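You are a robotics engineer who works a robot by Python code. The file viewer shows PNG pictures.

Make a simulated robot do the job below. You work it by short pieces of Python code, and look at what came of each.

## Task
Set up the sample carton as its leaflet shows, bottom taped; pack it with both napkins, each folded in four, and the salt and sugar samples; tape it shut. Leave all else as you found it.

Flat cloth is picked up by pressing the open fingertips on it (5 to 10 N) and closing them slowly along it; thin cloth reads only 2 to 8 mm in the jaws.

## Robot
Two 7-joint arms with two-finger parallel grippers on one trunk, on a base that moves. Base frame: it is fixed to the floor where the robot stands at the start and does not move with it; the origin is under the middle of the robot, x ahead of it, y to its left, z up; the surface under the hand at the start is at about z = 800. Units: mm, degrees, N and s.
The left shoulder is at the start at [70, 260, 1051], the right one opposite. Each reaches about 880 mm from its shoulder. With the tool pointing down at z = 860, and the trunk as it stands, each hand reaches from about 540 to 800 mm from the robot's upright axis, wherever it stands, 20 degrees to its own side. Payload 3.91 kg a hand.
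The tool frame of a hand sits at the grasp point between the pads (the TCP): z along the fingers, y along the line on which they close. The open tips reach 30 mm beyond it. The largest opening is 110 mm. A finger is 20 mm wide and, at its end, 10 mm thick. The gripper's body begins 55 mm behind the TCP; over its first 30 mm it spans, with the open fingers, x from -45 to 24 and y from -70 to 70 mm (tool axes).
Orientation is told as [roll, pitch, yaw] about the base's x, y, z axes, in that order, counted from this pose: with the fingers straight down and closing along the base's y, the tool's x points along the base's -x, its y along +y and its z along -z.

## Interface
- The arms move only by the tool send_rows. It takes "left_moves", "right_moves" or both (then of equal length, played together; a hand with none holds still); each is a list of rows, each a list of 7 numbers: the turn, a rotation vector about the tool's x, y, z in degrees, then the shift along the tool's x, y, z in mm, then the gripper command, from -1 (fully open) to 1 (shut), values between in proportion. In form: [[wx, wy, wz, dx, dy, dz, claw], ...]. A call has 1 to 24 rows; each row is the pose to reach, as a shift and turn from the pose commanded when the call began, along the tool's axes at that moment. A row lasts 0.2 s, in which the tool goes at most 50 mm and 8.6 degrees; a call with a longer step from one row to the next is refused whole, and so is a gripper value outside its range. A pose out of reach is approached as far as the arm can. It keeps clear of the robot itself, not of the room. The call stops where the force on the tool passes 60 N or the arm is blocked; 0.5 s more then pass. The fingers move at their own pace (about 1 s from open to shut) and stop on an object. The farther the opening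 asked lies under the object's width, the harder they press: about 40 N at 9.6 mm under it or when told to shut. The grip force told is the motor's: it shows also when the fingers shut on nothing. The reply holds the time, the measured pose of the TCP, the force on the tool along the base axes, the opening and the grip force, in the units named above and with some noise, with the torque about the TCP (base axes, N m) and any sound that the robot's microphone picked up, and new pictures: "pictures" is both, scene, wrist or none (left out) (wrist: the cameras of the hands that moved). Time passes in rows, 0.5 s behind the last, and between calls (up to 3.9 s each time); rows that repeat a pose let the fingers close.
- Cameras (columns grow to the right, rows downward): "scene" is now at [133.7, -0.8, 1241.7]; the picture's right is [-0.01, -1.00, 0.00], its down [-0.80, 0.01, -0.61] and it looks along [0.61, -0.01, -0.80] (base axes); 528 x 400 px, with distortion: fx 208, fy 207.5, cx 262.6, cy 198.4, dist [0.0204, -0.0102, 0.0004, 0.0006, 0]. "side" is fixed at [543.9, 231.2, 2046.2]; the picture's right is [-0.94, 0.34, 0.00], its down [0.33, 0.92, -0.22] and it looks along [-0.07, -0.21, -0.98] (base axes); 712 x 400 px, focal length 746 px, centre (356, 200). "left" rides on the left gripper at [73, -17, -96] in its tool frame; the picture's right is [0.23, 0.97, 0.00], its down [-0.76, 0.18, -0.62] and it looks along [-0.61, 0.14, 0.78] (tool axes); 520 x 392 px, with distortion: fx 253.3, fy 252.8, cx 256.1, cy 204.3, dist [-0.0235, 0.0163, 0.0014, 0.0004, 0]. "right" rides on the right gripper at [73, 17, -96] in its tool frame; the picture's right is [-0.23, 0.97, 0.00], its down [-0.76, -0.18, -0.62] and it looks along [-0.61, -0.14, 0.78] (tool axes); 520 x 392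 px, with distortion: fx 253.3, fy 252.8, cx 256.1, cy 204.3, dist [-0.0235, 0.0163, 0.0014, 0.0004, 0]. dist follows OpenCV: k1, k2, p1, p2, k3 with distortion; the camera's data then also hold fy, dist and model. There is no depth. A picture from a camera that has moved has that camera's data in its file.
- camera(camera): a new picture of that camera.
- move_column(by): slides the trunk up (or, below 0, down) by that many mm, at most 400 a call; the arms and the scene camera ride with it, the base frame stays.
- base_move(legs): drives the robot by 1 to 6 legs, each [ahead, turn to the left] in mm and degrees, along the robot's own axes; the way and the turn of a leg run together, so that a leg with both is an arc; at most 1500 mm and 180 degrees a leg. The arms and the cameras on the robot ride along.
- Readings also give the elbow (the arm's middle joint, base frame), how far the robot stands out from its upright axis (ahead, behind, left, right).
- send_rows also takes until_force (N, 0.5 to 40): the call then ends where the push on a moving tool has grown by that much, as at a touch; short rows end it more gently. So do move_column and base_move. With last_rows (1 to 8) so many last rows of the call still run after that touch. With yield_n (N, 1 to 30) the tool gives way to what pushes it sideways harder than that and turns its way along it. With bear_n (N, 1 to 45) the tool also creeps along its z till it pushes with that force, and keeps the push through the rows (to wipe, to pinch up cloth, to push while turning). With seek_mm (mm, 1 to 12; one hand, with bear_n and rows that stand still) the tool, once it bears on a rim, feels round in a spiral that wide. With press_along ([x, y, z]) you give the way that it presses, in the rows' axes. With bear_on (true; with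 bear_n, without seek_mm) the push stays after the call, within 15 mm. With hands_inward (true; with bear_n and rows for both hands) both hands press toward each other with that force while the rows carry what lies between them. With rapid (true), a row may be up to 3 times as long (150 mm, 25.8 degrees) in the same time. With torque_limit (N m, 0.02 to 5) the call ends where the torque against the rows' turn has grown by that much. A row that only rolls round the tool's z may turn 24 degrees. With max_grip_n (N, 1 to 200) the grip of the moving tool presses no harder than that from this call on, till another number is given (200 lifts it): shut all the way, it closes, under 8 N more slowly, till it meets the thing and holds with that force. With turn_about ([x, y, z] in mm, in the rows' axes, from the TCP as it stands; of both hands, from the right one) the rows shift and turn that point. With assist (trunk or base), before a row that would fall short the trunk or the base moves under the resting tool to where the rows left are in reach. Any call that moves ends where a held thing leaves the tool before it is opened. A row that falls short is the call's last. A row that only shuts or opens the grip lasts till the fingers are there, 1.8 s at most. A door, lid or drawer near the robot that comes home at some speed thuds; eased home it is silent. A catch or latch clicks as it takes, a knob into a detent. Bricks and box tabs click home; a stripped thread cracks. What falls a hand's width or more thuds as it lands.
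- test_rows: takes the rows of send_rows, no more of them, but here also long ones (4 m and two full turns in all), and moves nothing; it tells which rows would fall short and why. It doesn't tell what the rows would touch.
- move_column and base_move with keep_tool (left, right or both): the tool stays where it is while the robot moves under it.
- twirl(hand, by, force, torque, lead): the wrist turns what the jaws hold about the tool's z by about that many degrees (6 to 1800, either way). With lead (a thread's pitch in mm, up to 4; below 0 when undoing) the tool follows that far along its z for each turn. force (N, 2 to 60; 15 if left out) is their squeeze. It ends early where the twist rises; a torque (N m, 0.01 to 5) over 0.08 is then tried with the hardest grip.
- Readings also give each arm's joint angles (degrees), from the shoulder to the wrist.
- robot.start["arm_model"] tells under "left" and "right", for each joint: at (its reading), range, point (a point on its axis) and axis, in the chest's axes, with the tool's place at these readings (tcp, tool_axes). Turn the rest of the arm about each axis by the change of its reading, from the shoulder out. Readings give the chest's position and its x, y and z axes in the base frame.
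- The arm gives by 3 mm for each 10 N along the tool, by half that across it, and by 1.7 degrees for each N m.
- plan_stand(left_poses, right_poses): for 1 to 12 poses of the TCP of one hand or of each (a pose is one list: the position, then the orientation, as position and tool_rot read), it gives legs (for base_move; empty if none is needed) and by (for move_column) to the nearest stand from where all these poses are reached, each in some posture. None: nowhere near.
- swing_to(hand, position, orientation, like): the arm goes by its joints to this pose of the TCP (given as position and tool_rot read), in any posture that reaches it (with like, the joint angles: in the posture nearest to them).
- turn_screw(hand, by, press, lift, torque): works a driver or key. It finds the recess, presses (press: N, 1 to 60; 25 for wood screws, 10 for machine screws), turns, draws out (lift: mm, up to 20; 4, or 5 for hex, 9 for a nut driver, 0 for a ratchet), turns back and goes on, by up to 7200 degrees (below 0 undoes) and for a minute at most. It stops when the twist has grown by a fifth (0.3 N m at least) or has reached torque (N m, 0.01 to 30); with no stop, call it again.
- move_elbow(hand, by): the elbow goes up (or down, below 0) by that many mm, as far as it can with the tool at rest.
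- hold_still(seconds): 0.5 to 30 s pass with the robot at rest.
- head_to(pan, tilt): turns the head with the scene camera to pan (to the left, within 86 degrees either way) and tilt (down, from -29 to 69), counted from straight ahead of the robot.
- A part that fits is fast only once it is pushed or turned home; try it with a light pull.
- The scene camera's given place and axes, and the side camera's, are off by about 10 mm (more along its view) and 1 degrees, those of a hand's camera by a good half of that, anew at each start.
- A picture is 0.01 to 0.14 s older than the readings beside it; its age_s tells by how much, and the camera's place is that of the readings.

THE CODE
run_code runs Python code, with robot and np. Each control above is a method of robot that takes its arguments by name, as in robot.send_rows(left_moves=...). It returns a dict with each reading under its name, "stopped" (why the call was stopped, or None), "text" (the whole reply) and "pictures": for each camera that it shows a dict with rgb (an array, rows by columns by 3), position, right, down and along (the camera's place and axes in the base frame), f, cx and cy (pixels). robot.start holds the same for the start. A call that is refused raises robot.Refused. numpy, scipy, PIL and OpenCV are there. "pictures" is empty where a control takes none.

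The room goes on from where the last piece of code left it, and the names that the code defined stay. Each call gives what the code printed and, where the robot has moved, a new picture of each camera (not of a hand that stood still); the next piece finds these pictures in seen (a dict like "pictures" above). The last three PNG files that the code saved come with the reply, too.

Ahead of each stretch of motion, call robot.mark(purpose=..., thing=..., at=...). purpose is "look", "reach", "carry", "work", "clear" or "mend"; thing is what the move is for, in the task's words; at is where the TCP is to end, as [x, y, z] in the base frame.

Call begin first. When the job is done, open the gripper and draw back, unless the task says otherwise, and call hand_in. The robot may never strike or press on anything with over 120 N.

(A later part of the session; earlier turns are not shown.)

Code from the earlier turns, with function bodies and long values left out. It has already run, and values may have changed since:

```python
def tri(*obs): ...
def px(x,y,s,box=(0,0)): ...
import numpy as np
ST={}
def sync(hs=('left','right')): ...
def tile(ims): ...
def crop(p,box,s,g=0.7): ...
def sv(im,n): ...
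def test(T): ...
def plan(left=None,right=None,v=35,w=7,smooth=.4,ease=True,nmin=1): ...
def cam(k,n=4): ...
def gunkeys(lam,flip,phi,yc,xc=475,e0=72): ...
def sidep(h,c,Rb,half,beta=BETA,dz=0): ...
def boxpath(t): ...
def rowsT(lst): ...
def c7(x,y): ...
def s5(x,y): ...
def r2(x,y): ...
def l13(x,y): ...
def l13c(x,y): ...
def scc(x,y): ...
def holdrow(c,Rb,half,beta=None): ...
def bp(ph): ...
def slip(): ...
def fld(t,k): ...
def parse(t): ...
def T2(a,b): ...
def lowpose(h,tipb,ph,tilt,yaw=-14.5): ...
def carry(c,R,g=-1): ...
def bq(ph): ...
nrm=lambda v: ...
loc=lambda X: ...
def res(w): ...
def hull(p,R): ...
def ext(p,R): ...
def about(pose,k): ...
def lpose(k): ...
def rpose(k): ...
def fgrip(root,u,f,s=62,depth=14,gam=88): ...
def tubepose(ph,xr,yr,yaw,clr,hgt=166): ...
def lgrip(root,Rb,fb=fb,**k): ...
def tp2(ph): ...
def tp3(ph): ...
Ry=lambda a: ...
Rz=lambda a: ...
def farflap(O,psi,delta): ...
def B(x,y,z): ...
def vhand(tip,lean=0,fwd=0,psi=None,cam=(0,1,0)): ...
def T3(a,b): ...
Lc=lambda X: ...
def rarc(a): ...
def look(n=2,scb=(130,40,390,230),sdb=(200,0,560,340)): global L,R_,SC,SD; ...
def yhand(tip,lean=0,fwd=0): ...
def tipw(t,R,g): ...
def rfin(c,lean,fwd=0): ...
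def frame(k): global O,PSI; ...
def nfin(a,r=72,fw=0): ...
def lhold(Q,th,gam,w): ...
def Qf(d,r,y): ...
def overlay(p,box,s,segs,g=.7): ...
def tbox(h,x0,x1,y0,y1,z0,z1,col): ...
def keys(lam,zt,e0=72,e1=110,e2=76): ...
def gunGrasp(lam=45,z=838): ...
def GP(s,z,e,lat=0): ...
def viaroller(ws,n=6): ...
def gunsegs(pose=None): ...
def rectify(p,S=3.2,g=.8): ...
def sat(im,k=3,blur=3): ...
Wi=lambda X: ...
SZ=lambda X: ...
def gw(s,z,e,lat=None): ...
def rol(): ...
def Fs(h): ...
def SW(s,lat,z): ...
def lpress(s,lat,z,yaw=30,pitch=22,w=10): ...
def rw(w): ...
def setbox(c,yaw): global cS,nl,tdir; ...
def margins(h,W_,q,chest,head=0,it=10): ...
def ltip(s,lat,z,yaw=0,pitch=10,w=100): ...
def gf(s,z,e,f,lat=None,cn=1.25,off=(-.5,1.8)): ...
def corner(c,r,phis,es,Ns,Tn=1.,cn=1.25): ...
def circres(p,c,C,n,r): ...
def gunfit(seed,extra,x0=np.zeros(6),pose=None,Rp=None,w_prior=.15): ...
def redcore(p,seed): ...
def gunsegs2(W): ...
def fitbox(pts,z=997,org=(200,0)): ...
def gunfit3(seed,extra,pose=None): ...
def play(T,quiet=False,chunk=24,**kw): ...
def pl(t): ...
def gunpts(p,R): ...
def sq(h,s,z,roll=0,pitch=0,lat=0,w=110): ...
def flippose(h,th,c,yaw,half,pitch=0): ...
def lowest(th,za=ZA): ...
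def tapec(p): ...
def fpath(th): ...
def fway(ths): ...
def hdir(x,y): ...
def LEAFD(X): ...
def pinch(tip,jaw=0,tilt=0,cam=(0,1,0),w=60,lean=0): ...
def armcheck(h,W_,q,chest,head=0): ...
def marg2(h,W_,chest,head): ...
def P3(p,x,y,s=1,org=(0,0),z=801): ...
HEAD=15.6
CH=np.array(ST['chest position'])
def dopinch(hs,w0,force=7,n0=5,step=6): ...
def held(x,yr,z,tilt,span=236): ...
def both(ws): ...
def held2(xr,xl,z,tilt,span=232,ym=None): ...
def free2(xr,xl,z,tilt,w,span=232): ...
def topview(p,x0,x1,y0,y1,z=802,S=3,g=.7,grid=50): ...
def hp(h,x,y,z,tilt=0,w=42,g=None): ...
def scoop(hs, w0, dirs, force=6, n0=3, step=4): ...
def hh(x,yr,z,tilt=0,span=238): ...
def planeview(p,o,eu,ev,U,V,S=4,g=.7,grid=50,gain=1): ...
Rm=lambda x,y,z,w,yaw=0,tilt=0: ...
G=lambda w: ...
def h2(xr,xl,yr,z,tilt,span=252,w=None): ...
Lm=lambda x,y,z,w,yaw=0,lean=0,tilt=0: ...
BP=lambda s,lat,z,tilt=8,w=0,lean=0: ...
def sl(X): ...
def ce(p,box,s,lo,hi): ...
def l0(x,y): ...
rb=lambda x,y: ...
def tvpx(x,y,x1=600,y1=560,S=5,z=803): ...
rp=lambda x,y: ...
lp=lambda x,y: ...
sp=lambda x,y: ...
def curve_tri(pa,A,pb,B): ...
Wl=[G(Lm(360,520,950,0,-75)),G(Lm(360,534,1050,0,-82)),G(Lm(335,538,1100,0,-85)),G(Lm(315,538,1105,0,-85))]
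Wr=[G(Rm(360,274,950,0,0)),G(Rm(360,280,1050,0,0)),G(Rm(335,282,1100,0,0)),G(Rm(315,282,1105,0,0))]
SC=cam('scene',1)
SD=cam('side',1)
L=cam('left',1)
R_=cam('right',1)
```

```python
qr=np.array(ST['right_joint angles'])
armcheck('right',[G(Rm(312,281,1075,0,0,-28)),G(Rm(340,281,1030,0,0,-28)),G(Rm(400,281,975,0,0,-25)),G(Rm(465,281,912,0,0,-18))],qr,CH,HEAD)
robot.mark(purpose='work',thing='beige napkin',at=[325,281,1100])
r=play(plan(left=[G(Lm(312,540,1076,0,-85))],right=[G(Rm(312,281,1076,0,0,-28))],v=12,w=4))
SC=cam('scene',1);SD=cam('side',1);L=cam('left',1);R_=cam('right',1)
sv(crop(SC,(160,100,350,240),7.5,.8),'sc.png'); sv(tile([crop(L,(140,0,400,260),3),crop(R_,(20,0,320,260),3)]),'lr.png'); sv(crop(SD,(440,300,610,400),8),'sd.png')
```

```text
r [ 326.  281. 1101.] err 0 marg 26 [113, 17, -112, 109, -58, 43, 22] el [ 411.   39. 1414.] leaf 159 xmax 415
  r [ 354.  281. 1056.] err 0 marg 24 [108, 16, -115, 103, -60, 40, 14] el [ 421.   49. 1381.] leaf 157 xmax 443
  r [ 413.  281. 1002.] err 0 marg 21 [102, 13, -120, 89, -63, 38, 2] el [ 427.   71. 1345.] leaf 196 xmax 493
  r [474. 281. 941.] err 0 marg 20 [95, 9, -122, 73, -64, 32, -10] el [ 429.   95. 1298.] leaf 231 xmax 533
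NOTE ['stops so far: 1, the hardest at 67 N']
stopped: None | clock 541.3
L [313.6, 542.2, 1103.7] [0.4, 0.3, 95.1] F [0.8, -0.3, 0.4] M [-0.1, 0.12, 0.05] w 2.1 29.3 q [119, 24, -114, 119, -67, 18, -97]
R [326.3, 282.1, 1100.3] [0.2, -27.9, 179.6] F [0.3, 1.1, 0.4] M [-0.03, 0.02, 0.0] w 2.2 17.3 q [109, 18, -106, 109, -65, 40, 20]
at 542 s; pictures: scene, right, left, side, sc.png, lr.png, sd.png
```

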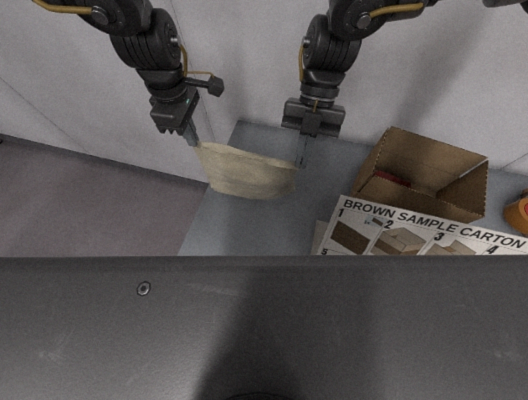

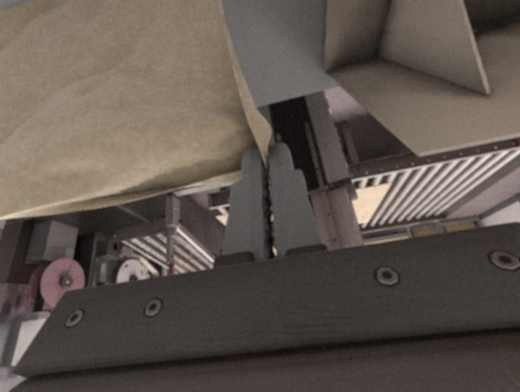

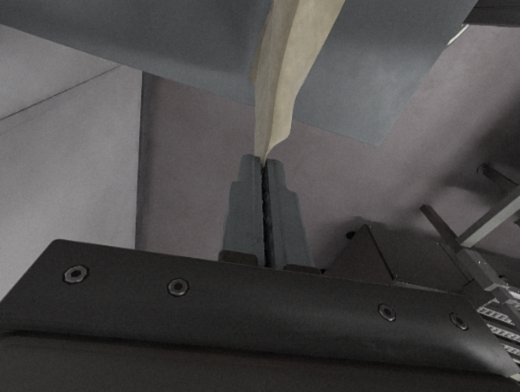

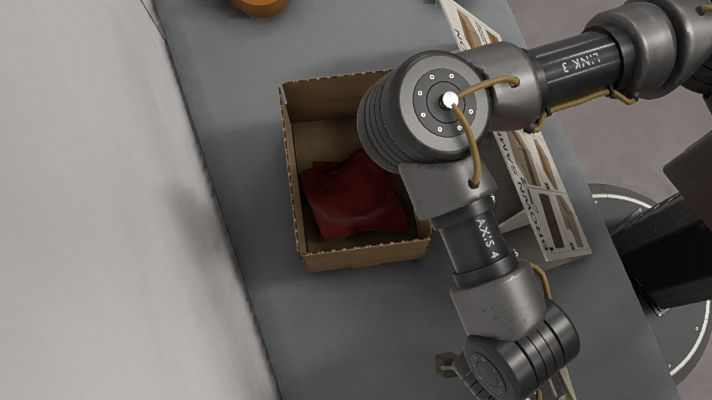

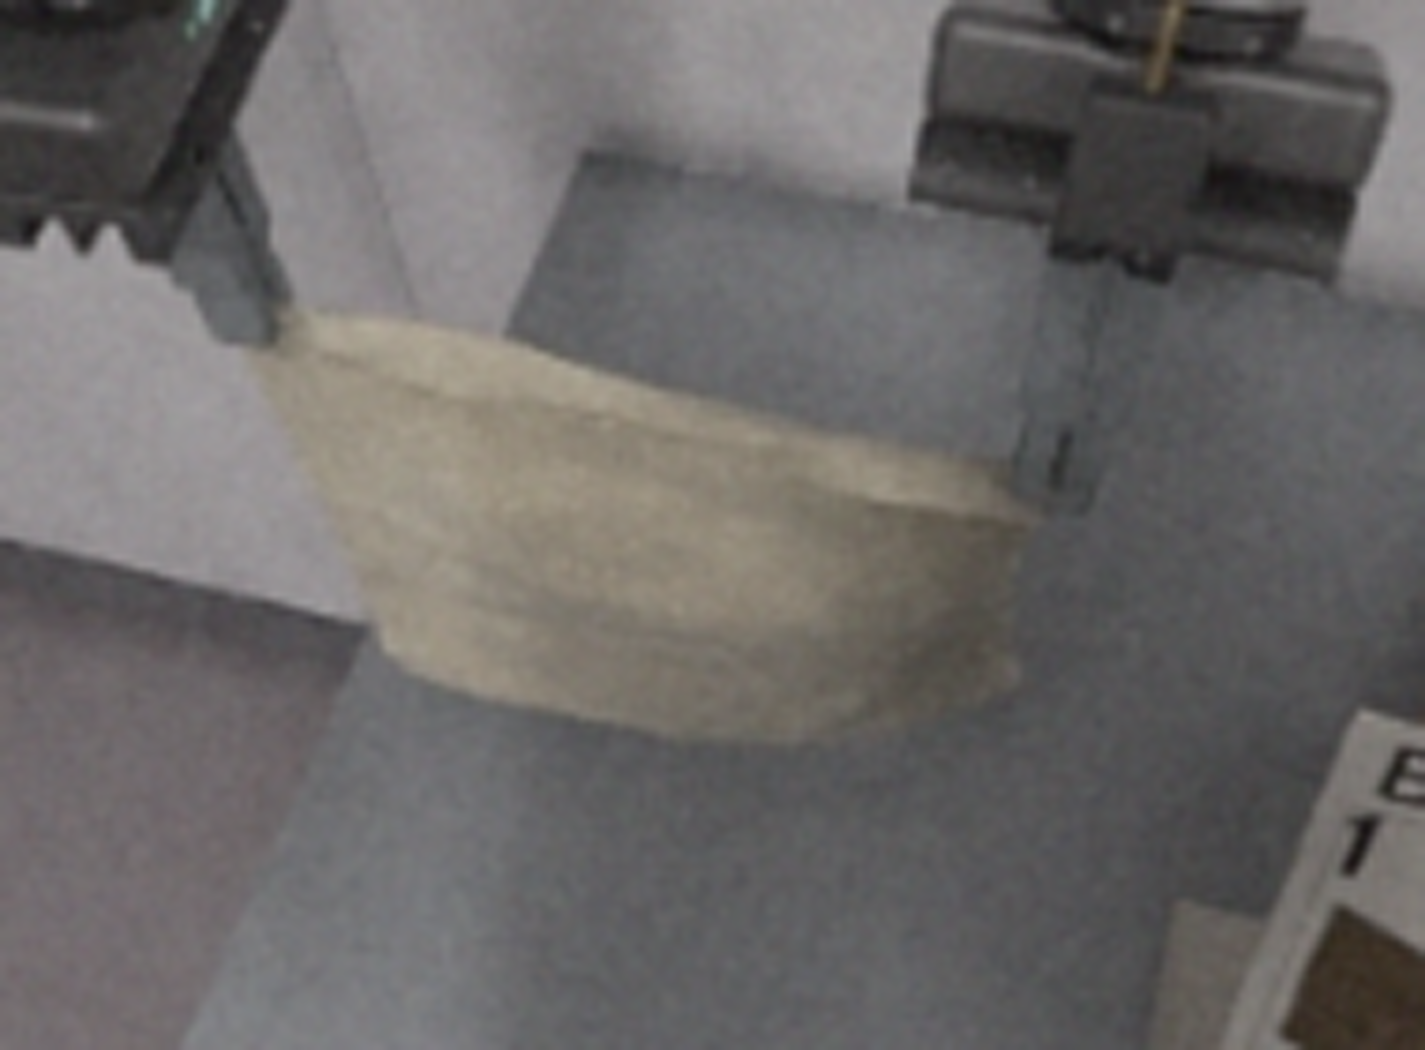

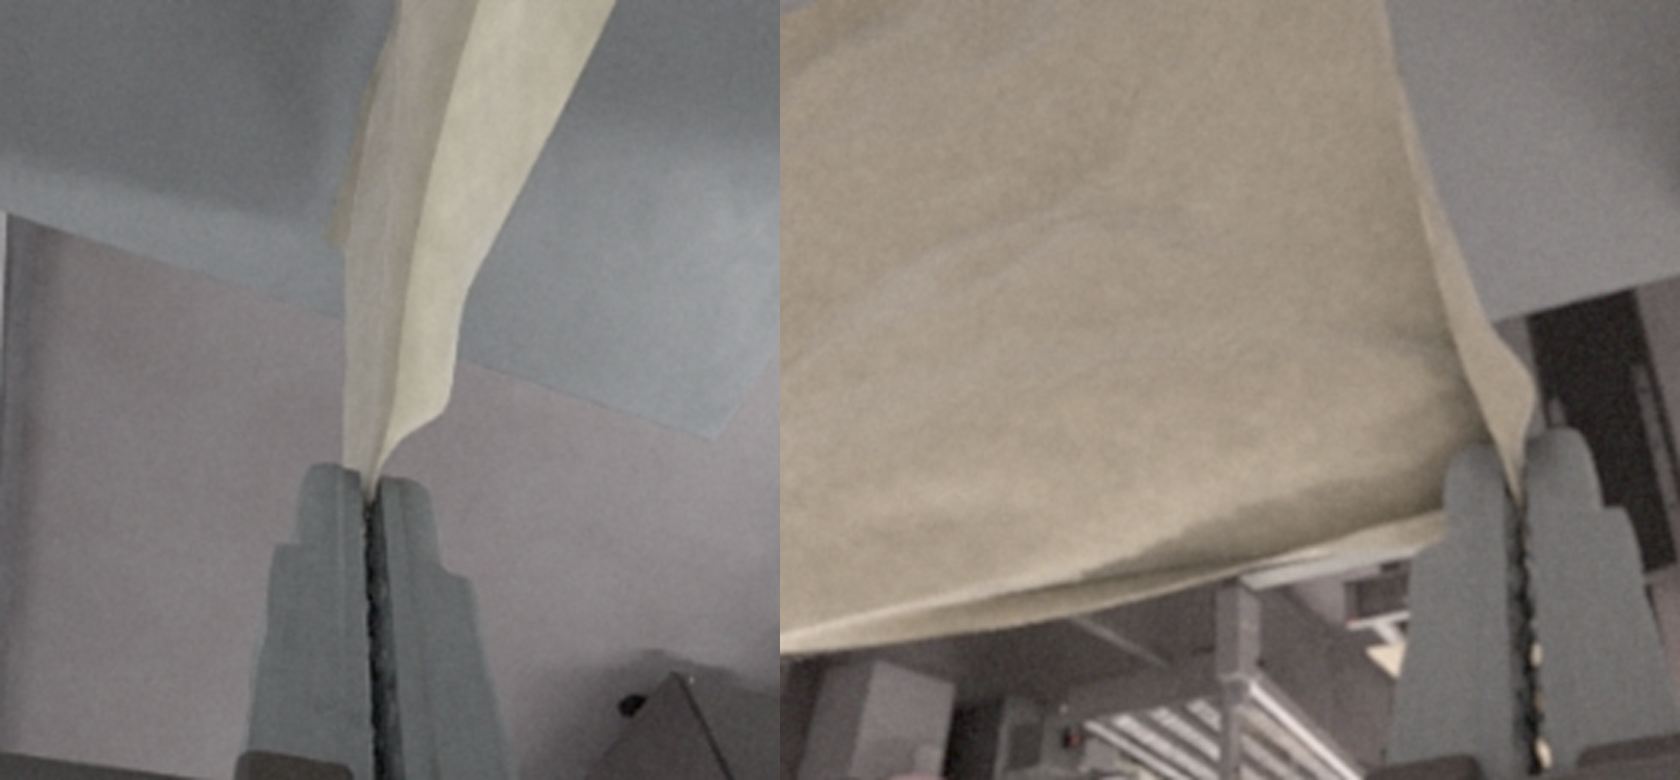

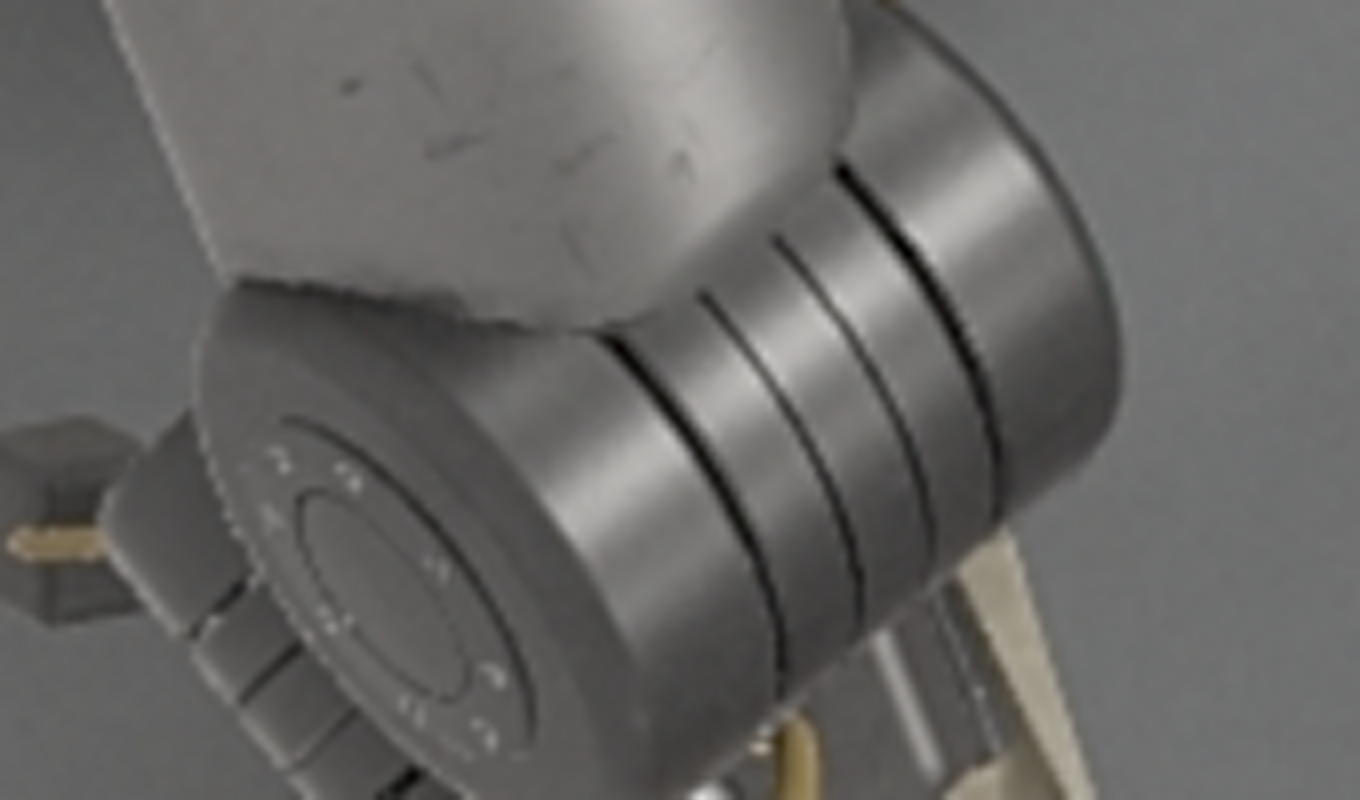

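```python
pts=[(326,1052,-28),(370,1038,-28),(420,1022,-26),(470,975,-22),(512,918,-15)]
Wr=[G(Rm(x,281,z,0,0,t)) for x,z,t in pts]; Wl=[G(Lm(x,541,z,0,-87)) for x,z,t in pts]
print(margins('right',Wr,np.array(ST['right_joint angles']),CH,HEAD),margins('left',Wl,np.array(ST['left_joint angles']),CH,HEAD))
robot.mark(purpose='work',thing='beige napkin',at=[520,281,947])
r=play(plan(left=Wl,right=Wr,v=19))
SC=cam('scene',4);L=cam('left',3);R_=cam('right',3)
sv(topview(SC,290,560,220,600,S=3.5,g=.9),'tv.png')
sv(tile([topview(L,300,520,460,600,S=4.5,g=.8),topview(R_,300,520,230,420,S=4.5,g=.8)]),'tr.png')
```

```text
[25, 23, 21, 19, 18] [21, 21, 20, 20, 21]
NOTE ['stops so far: 1, the hardest at 67 N']
stopped: None | clock 545.9
L [513.0, 542.4, 944.0] [0.3, 0.3, 93.1] F [0.4, -0.9, 0.4] M [-0.1, 0.06, 0.05] w 2.1 29.3 q [94, -1, -128, 52, -61, 26, -134]
R [519.5, 280.8, 943.8] [0.4, -15.3, 179.7] F [0.6, 1.3, 0.3] M [0.03, 0.06, -0.01] w 2.2 16.6 q [96, 5, -129, 62, -62, 38, -15]
at 546 s; pictures: scene, right, left, side, tv.png, tr.png
```

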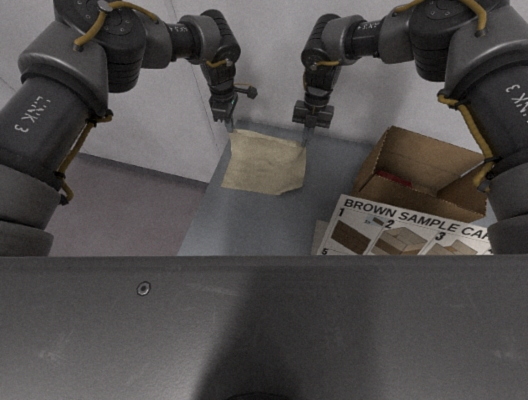

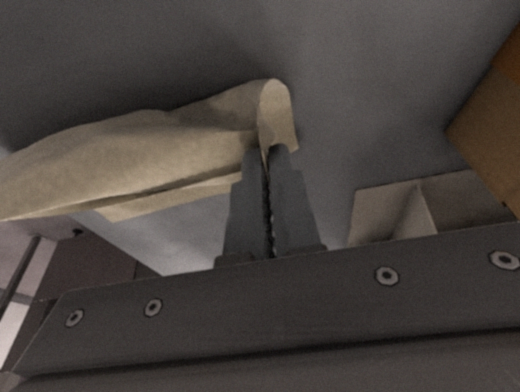

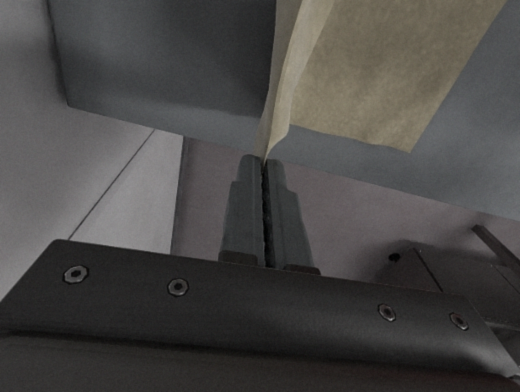

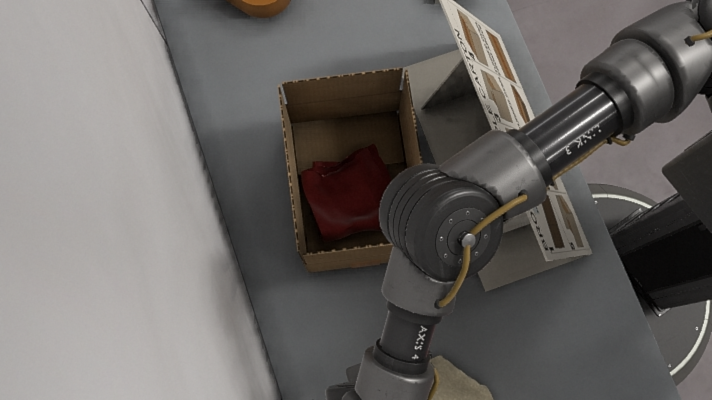

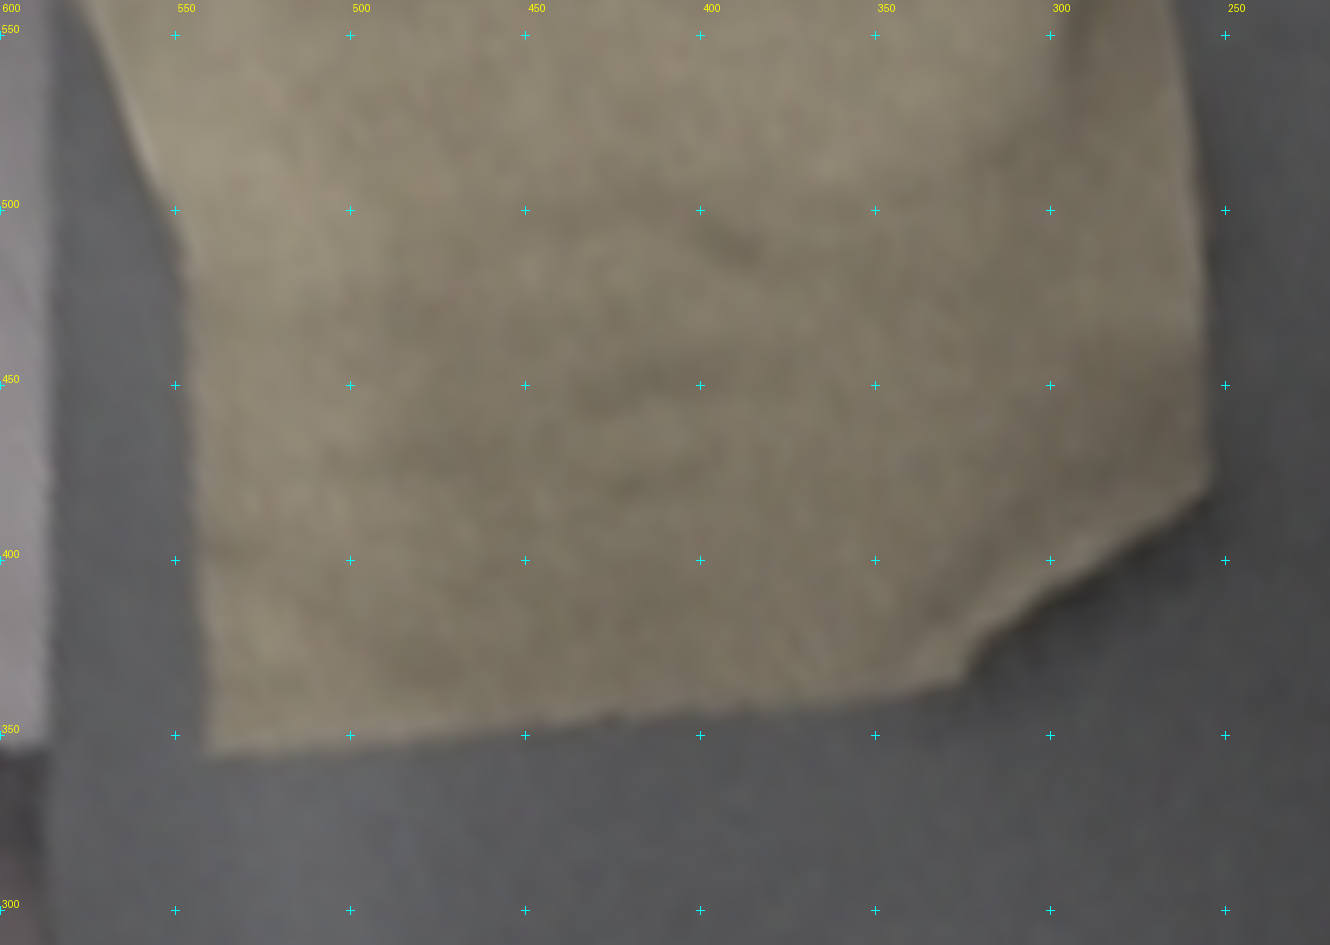

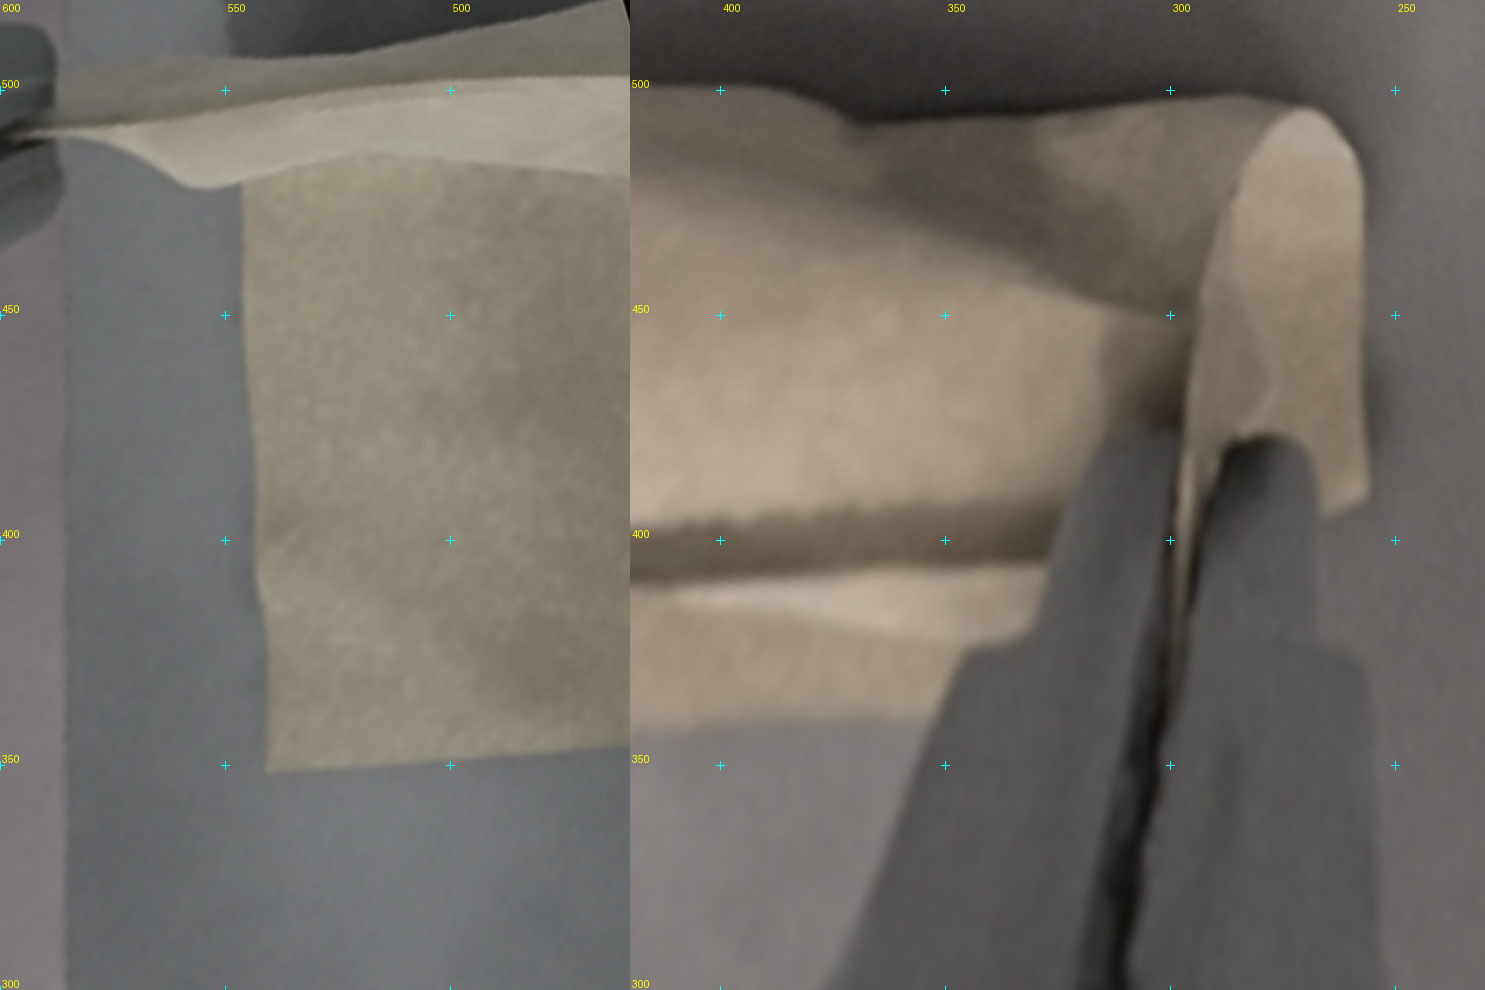

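```python
import inspect
SC=cam('scene',4);SD=cam('side',4);R_=cam('right',4);L=cam('left',4)
sv(np.hstack([topview(SC,280,660,180,620,S=2),topview(SD,280,660,180,620,S=2)]),'a.png')
sv(crop(SC,(130,40,400,260),5),'sc.png')
sv(np.hstack([crop(L,(0,0,520,392),2),crop(R_,(0,0,520,392),2)]),'h.png')
print(SC['position'])
```

```text
[  28.8  286.5 1460.9]
at 546 s; pictures: a.png, sc.png
```

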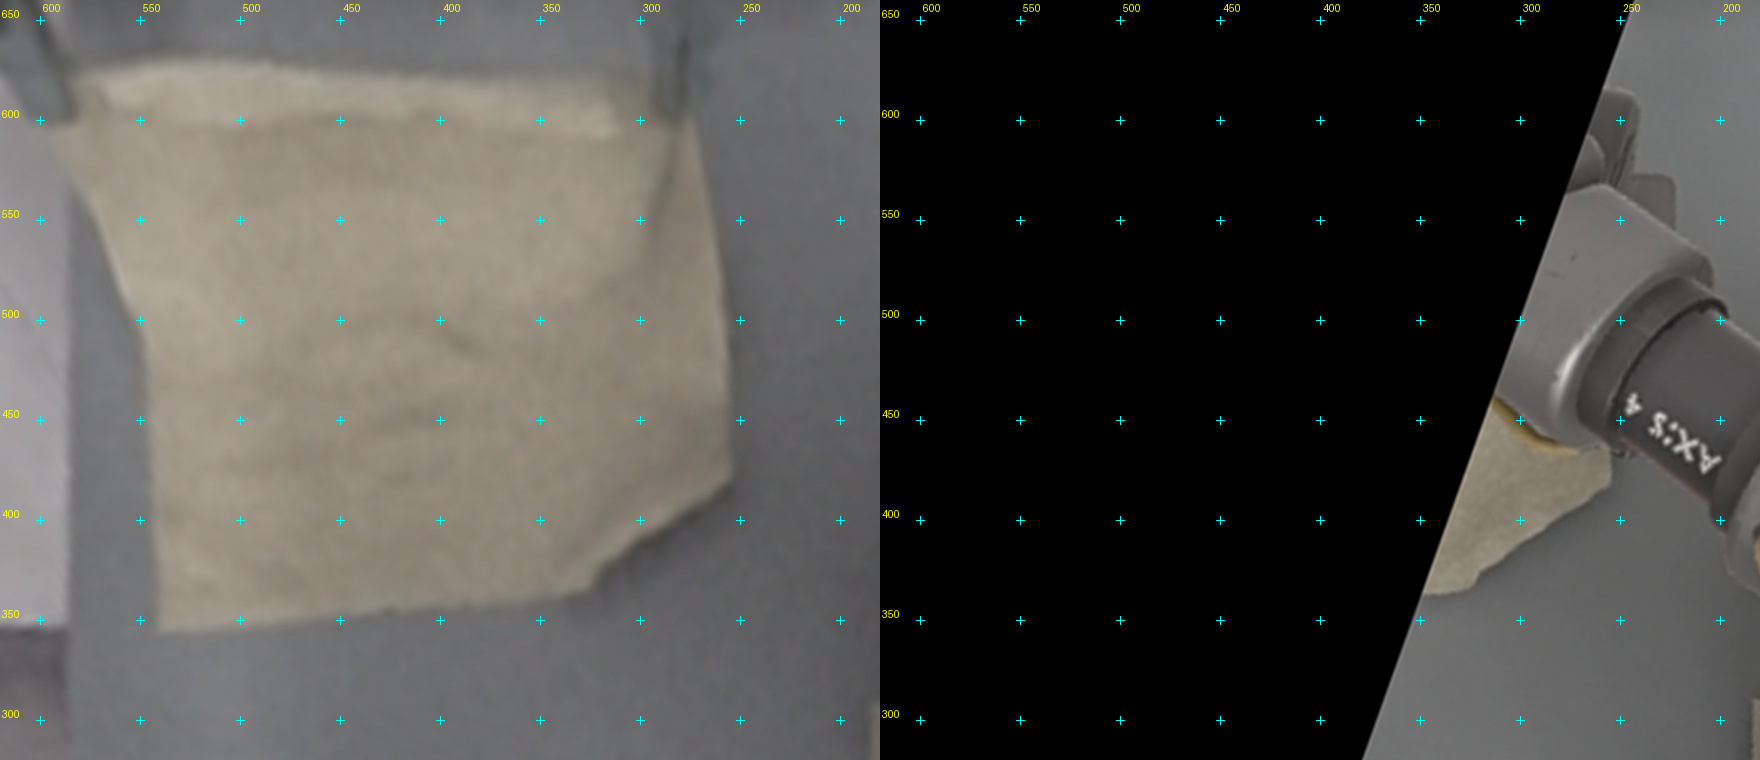

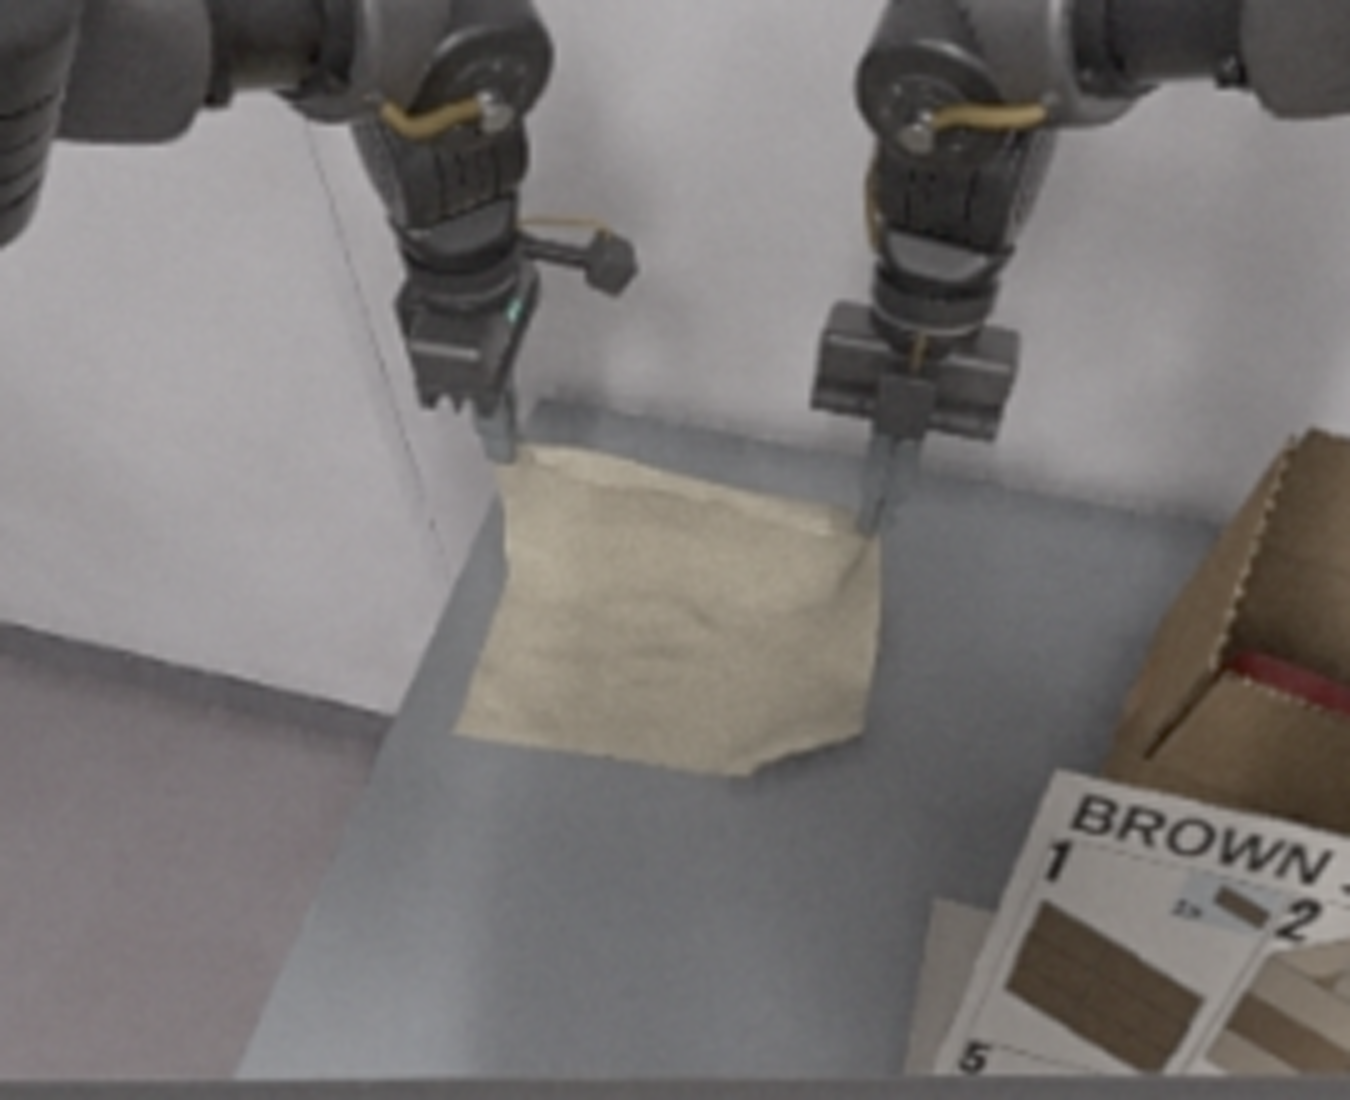

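```python
print(CH,HEAD)
WR=[G(Rm(470,278,962,0,0,-15)),G(Rm(432,274,1002,0,0,-15)),G(Rm(402,270,1034,0,0,-15))]
WL=[G(Lm(466,538,962,0,-87)),G(Lm(424,534,1002,0,-87)),G(Lm(390,530,1034,0,-87))]
T=plan(left=WL,right=WR,v=22,w=5)
r=test(T)
print(ST.keys() if hasattr(ST,'keys') else ST)
```

```text
[ -81.1  258.3 1279.3] 15.6
TEST 10 rows: every row is in reach
dict_keys(['stopped', 'clock', 'left_position', 'left_tool_rot', 'left_wrist_force', 'left_moment', 'left_gripper_width', 'left_finger_force', 'left_joint angles', 'left_elbow', 'right_position', 'right_tool_rot', 'right_wrist_force', 'right_moment', 'right_gripper_width', 'right_finger_force', 'right_joint angles', 'right_elbow', 'trunk travel left (down, up)', 'robot x, y, heading', 'stands out', 'chest position', 'chest axes', 'head pan, tilt', 'arm_model', "left joints allow a turn about the tool's z of", "right joints allow a turn about the tool's z of", 'stopped in row 9 (left hand)', 'stopped in row 8 (right hand)', 'stopped in row 12 (right hand)', 'left_mean force', 'right_mean force', 'stopped in row 12 (left hand)', 'left_still pressing with', 'stopped in row 6 (right hand)', 'stopped in row 3 (right hand)', 'stops so far', 'stopped in row 17 (right hand)', 'stopped in row 7 (left hand)', 'stopped in row 22 (right hand)', 'stopped in row 10 (right hand)', 'heard', 'stopped in row 14 (right hand)', 'stopped in row 7 (right hand)'])
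at 546 s; pictures: scene, side
```

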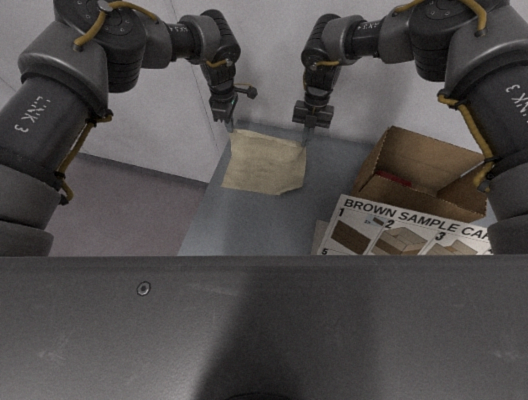

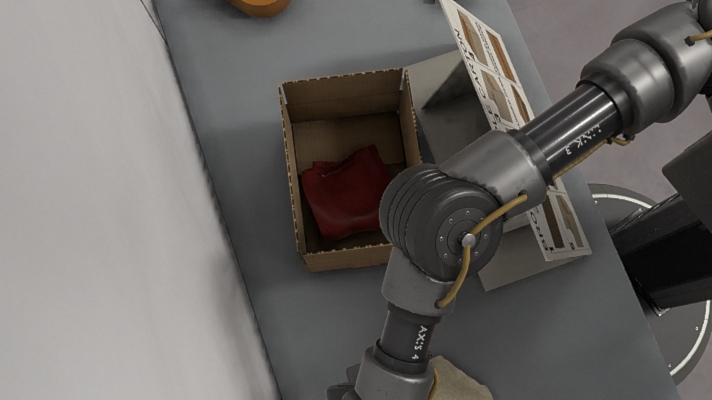

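```python
robot.mark(purpose="mend",thing="beige napkin (corner folded under)",at=WR[-1][0].tolist())
r=play(T)
def bl():
    global SC,SD,L,R_
    SC=cam('scene',4);SD=cam('side',2);R_=cam('right',2);L=cam('left',2)
    sv(crop(SC,(150,60,380,260),5),'sc.png')
    sv(np.hstack([topview(SC,280,660,180,620,S=2),topview(SD,280,660,180,620,S=2)]),'a.png')
    sv(np.hstack([crop(L,(0,0,520,392),2),crop(R_,(0,0,520,392),2)]),'h.png')
bl()
```

```text
NOTE ['stops so far: 1, the hardest at 67 N']
stopped: None | clock 548.4
L [391.5, 531.6, 1061.1] [0.3, 0.3, 93.1] F [0.7, -1.0, 0.4] M [-0.13, 0.09, 0.04] w 2.1 28.4 q [110, 16, -114, 99, -69, 16, -111]
R [409.0, 269.2, 1060.4] [0.2, -15.0, 179.7] F [0.5, 1.9, 0.2] M [0.0, 0.05, -0.01] w 2.2 17.4 q [108, 17, -112, 100, -68, 29, 9]
at 549 s; pictures: scene, right, left, side, sc.png, a.png
```

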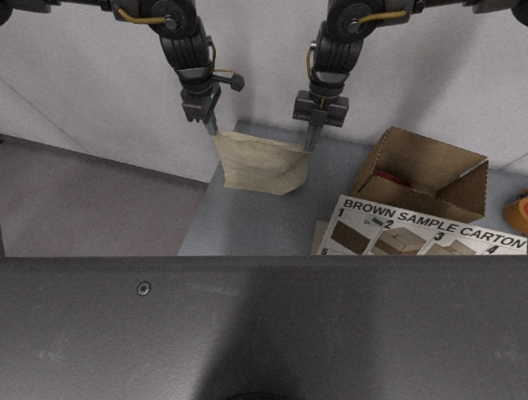

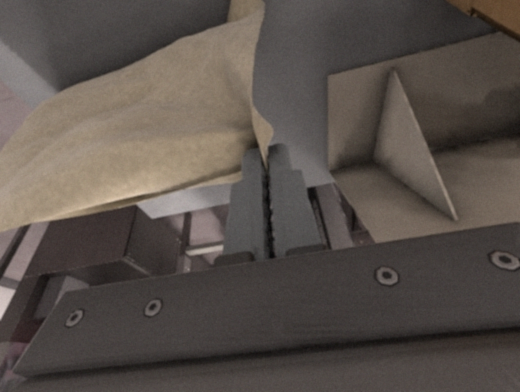

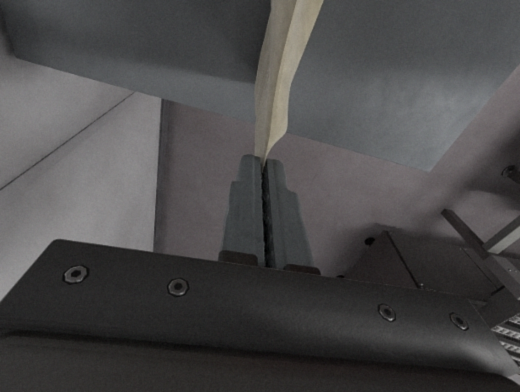

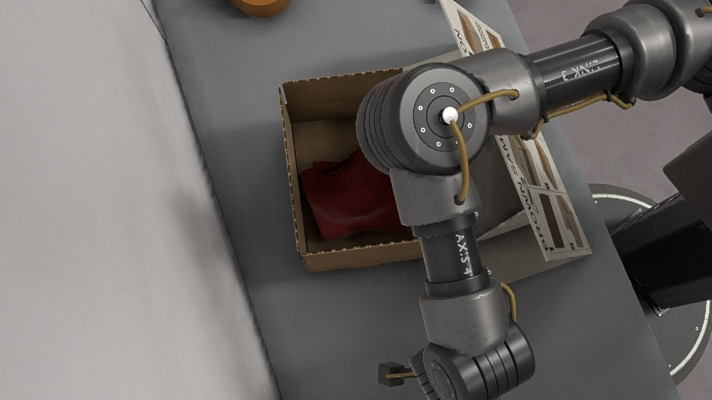

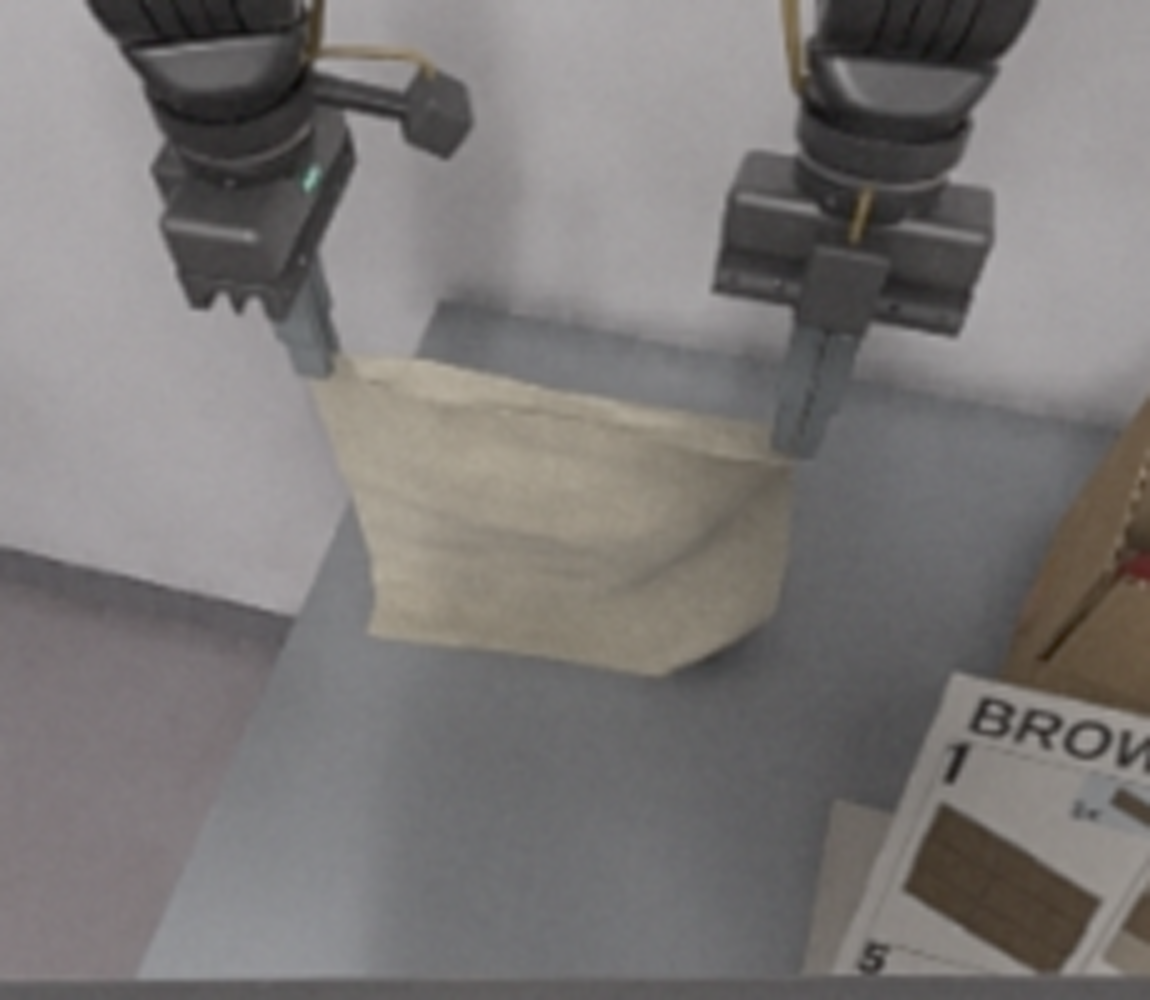

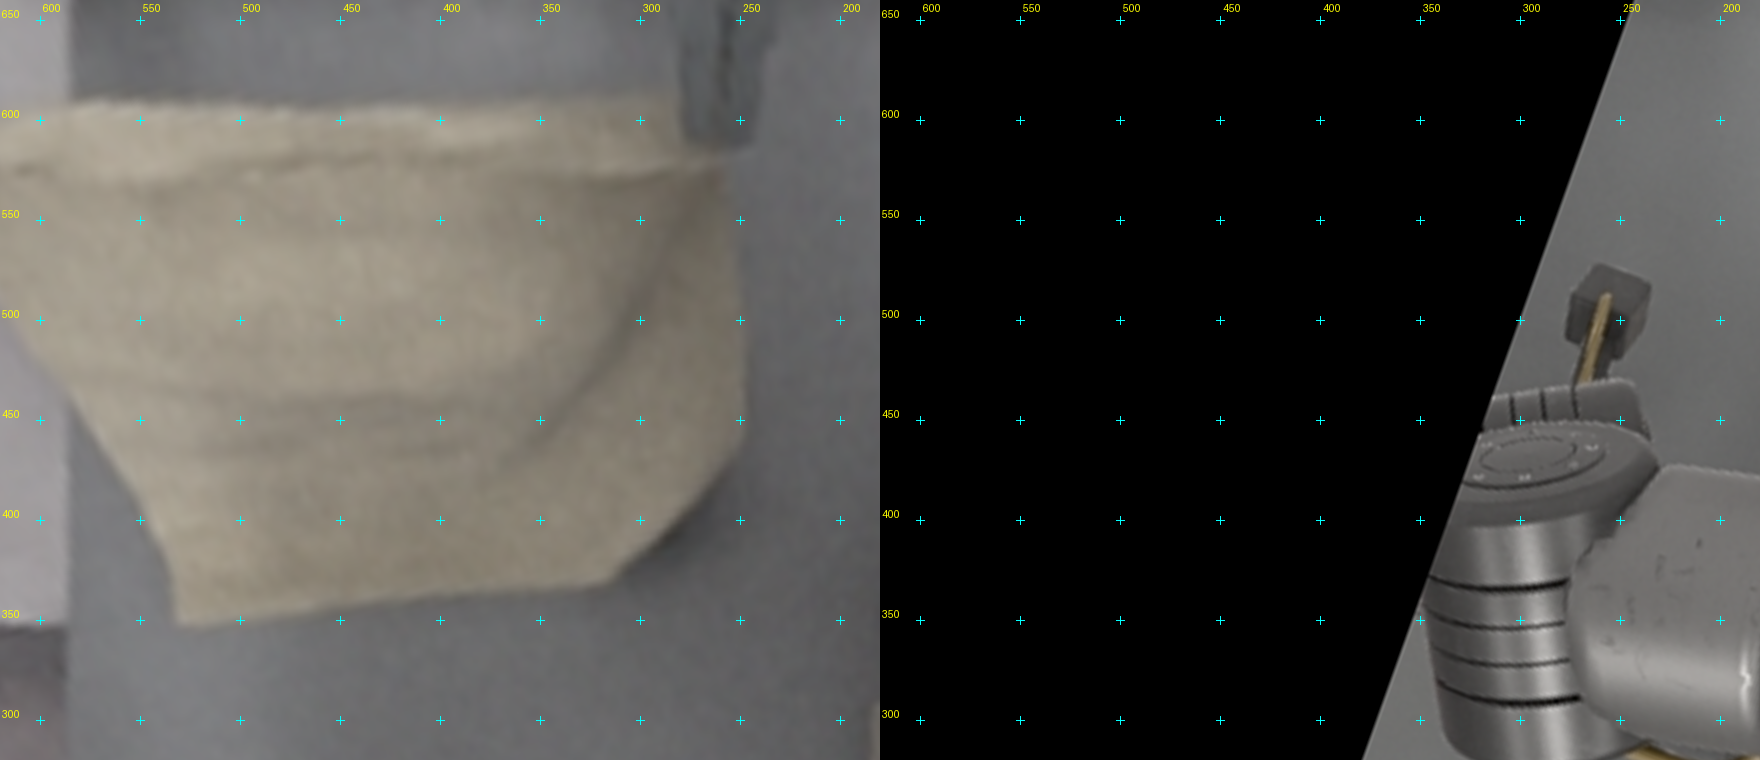

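```python
WR=[G(Rm(425,278,1046,0,0,-15)),G(Rm(468,288,1046,0,0,-15))]
WL=[G(Lm(412,538,1040,0,-87)),G(Lm(458,548,1040,0,-87))]
T=plan(left=WL,right=WR,v=16,w=5)
robot.mark(purpose="mend",thing="beige napkin (corner folded under)",at=WR[-1][0].tolist())
r=play(T); bl()
```

```text
NOTE ['stops so far: 1, the hardest at 67 N']
stopped: None | clock 550.6
L [459.4, 549.5, 1066.2] [0.3, 0.3, 93.1] F [0.7, -0.9, 0.2] M [-0.1, 0.08, 0.07] w 2.1 28.9 q [109, 10, -118, 78, -69, 23, -125]
R [476.2, 287.7, 1072.1] [0.2, -15.2, 179.7] F [0.5, 1.5, 0.3] M [-0.01, 0.06, -0.01] w 2.2 16.4 q [109, 10, -118, 80, -71, 38, -6]
at 551 s; pictures: scene, right, left, side, sc.png, a.png
```

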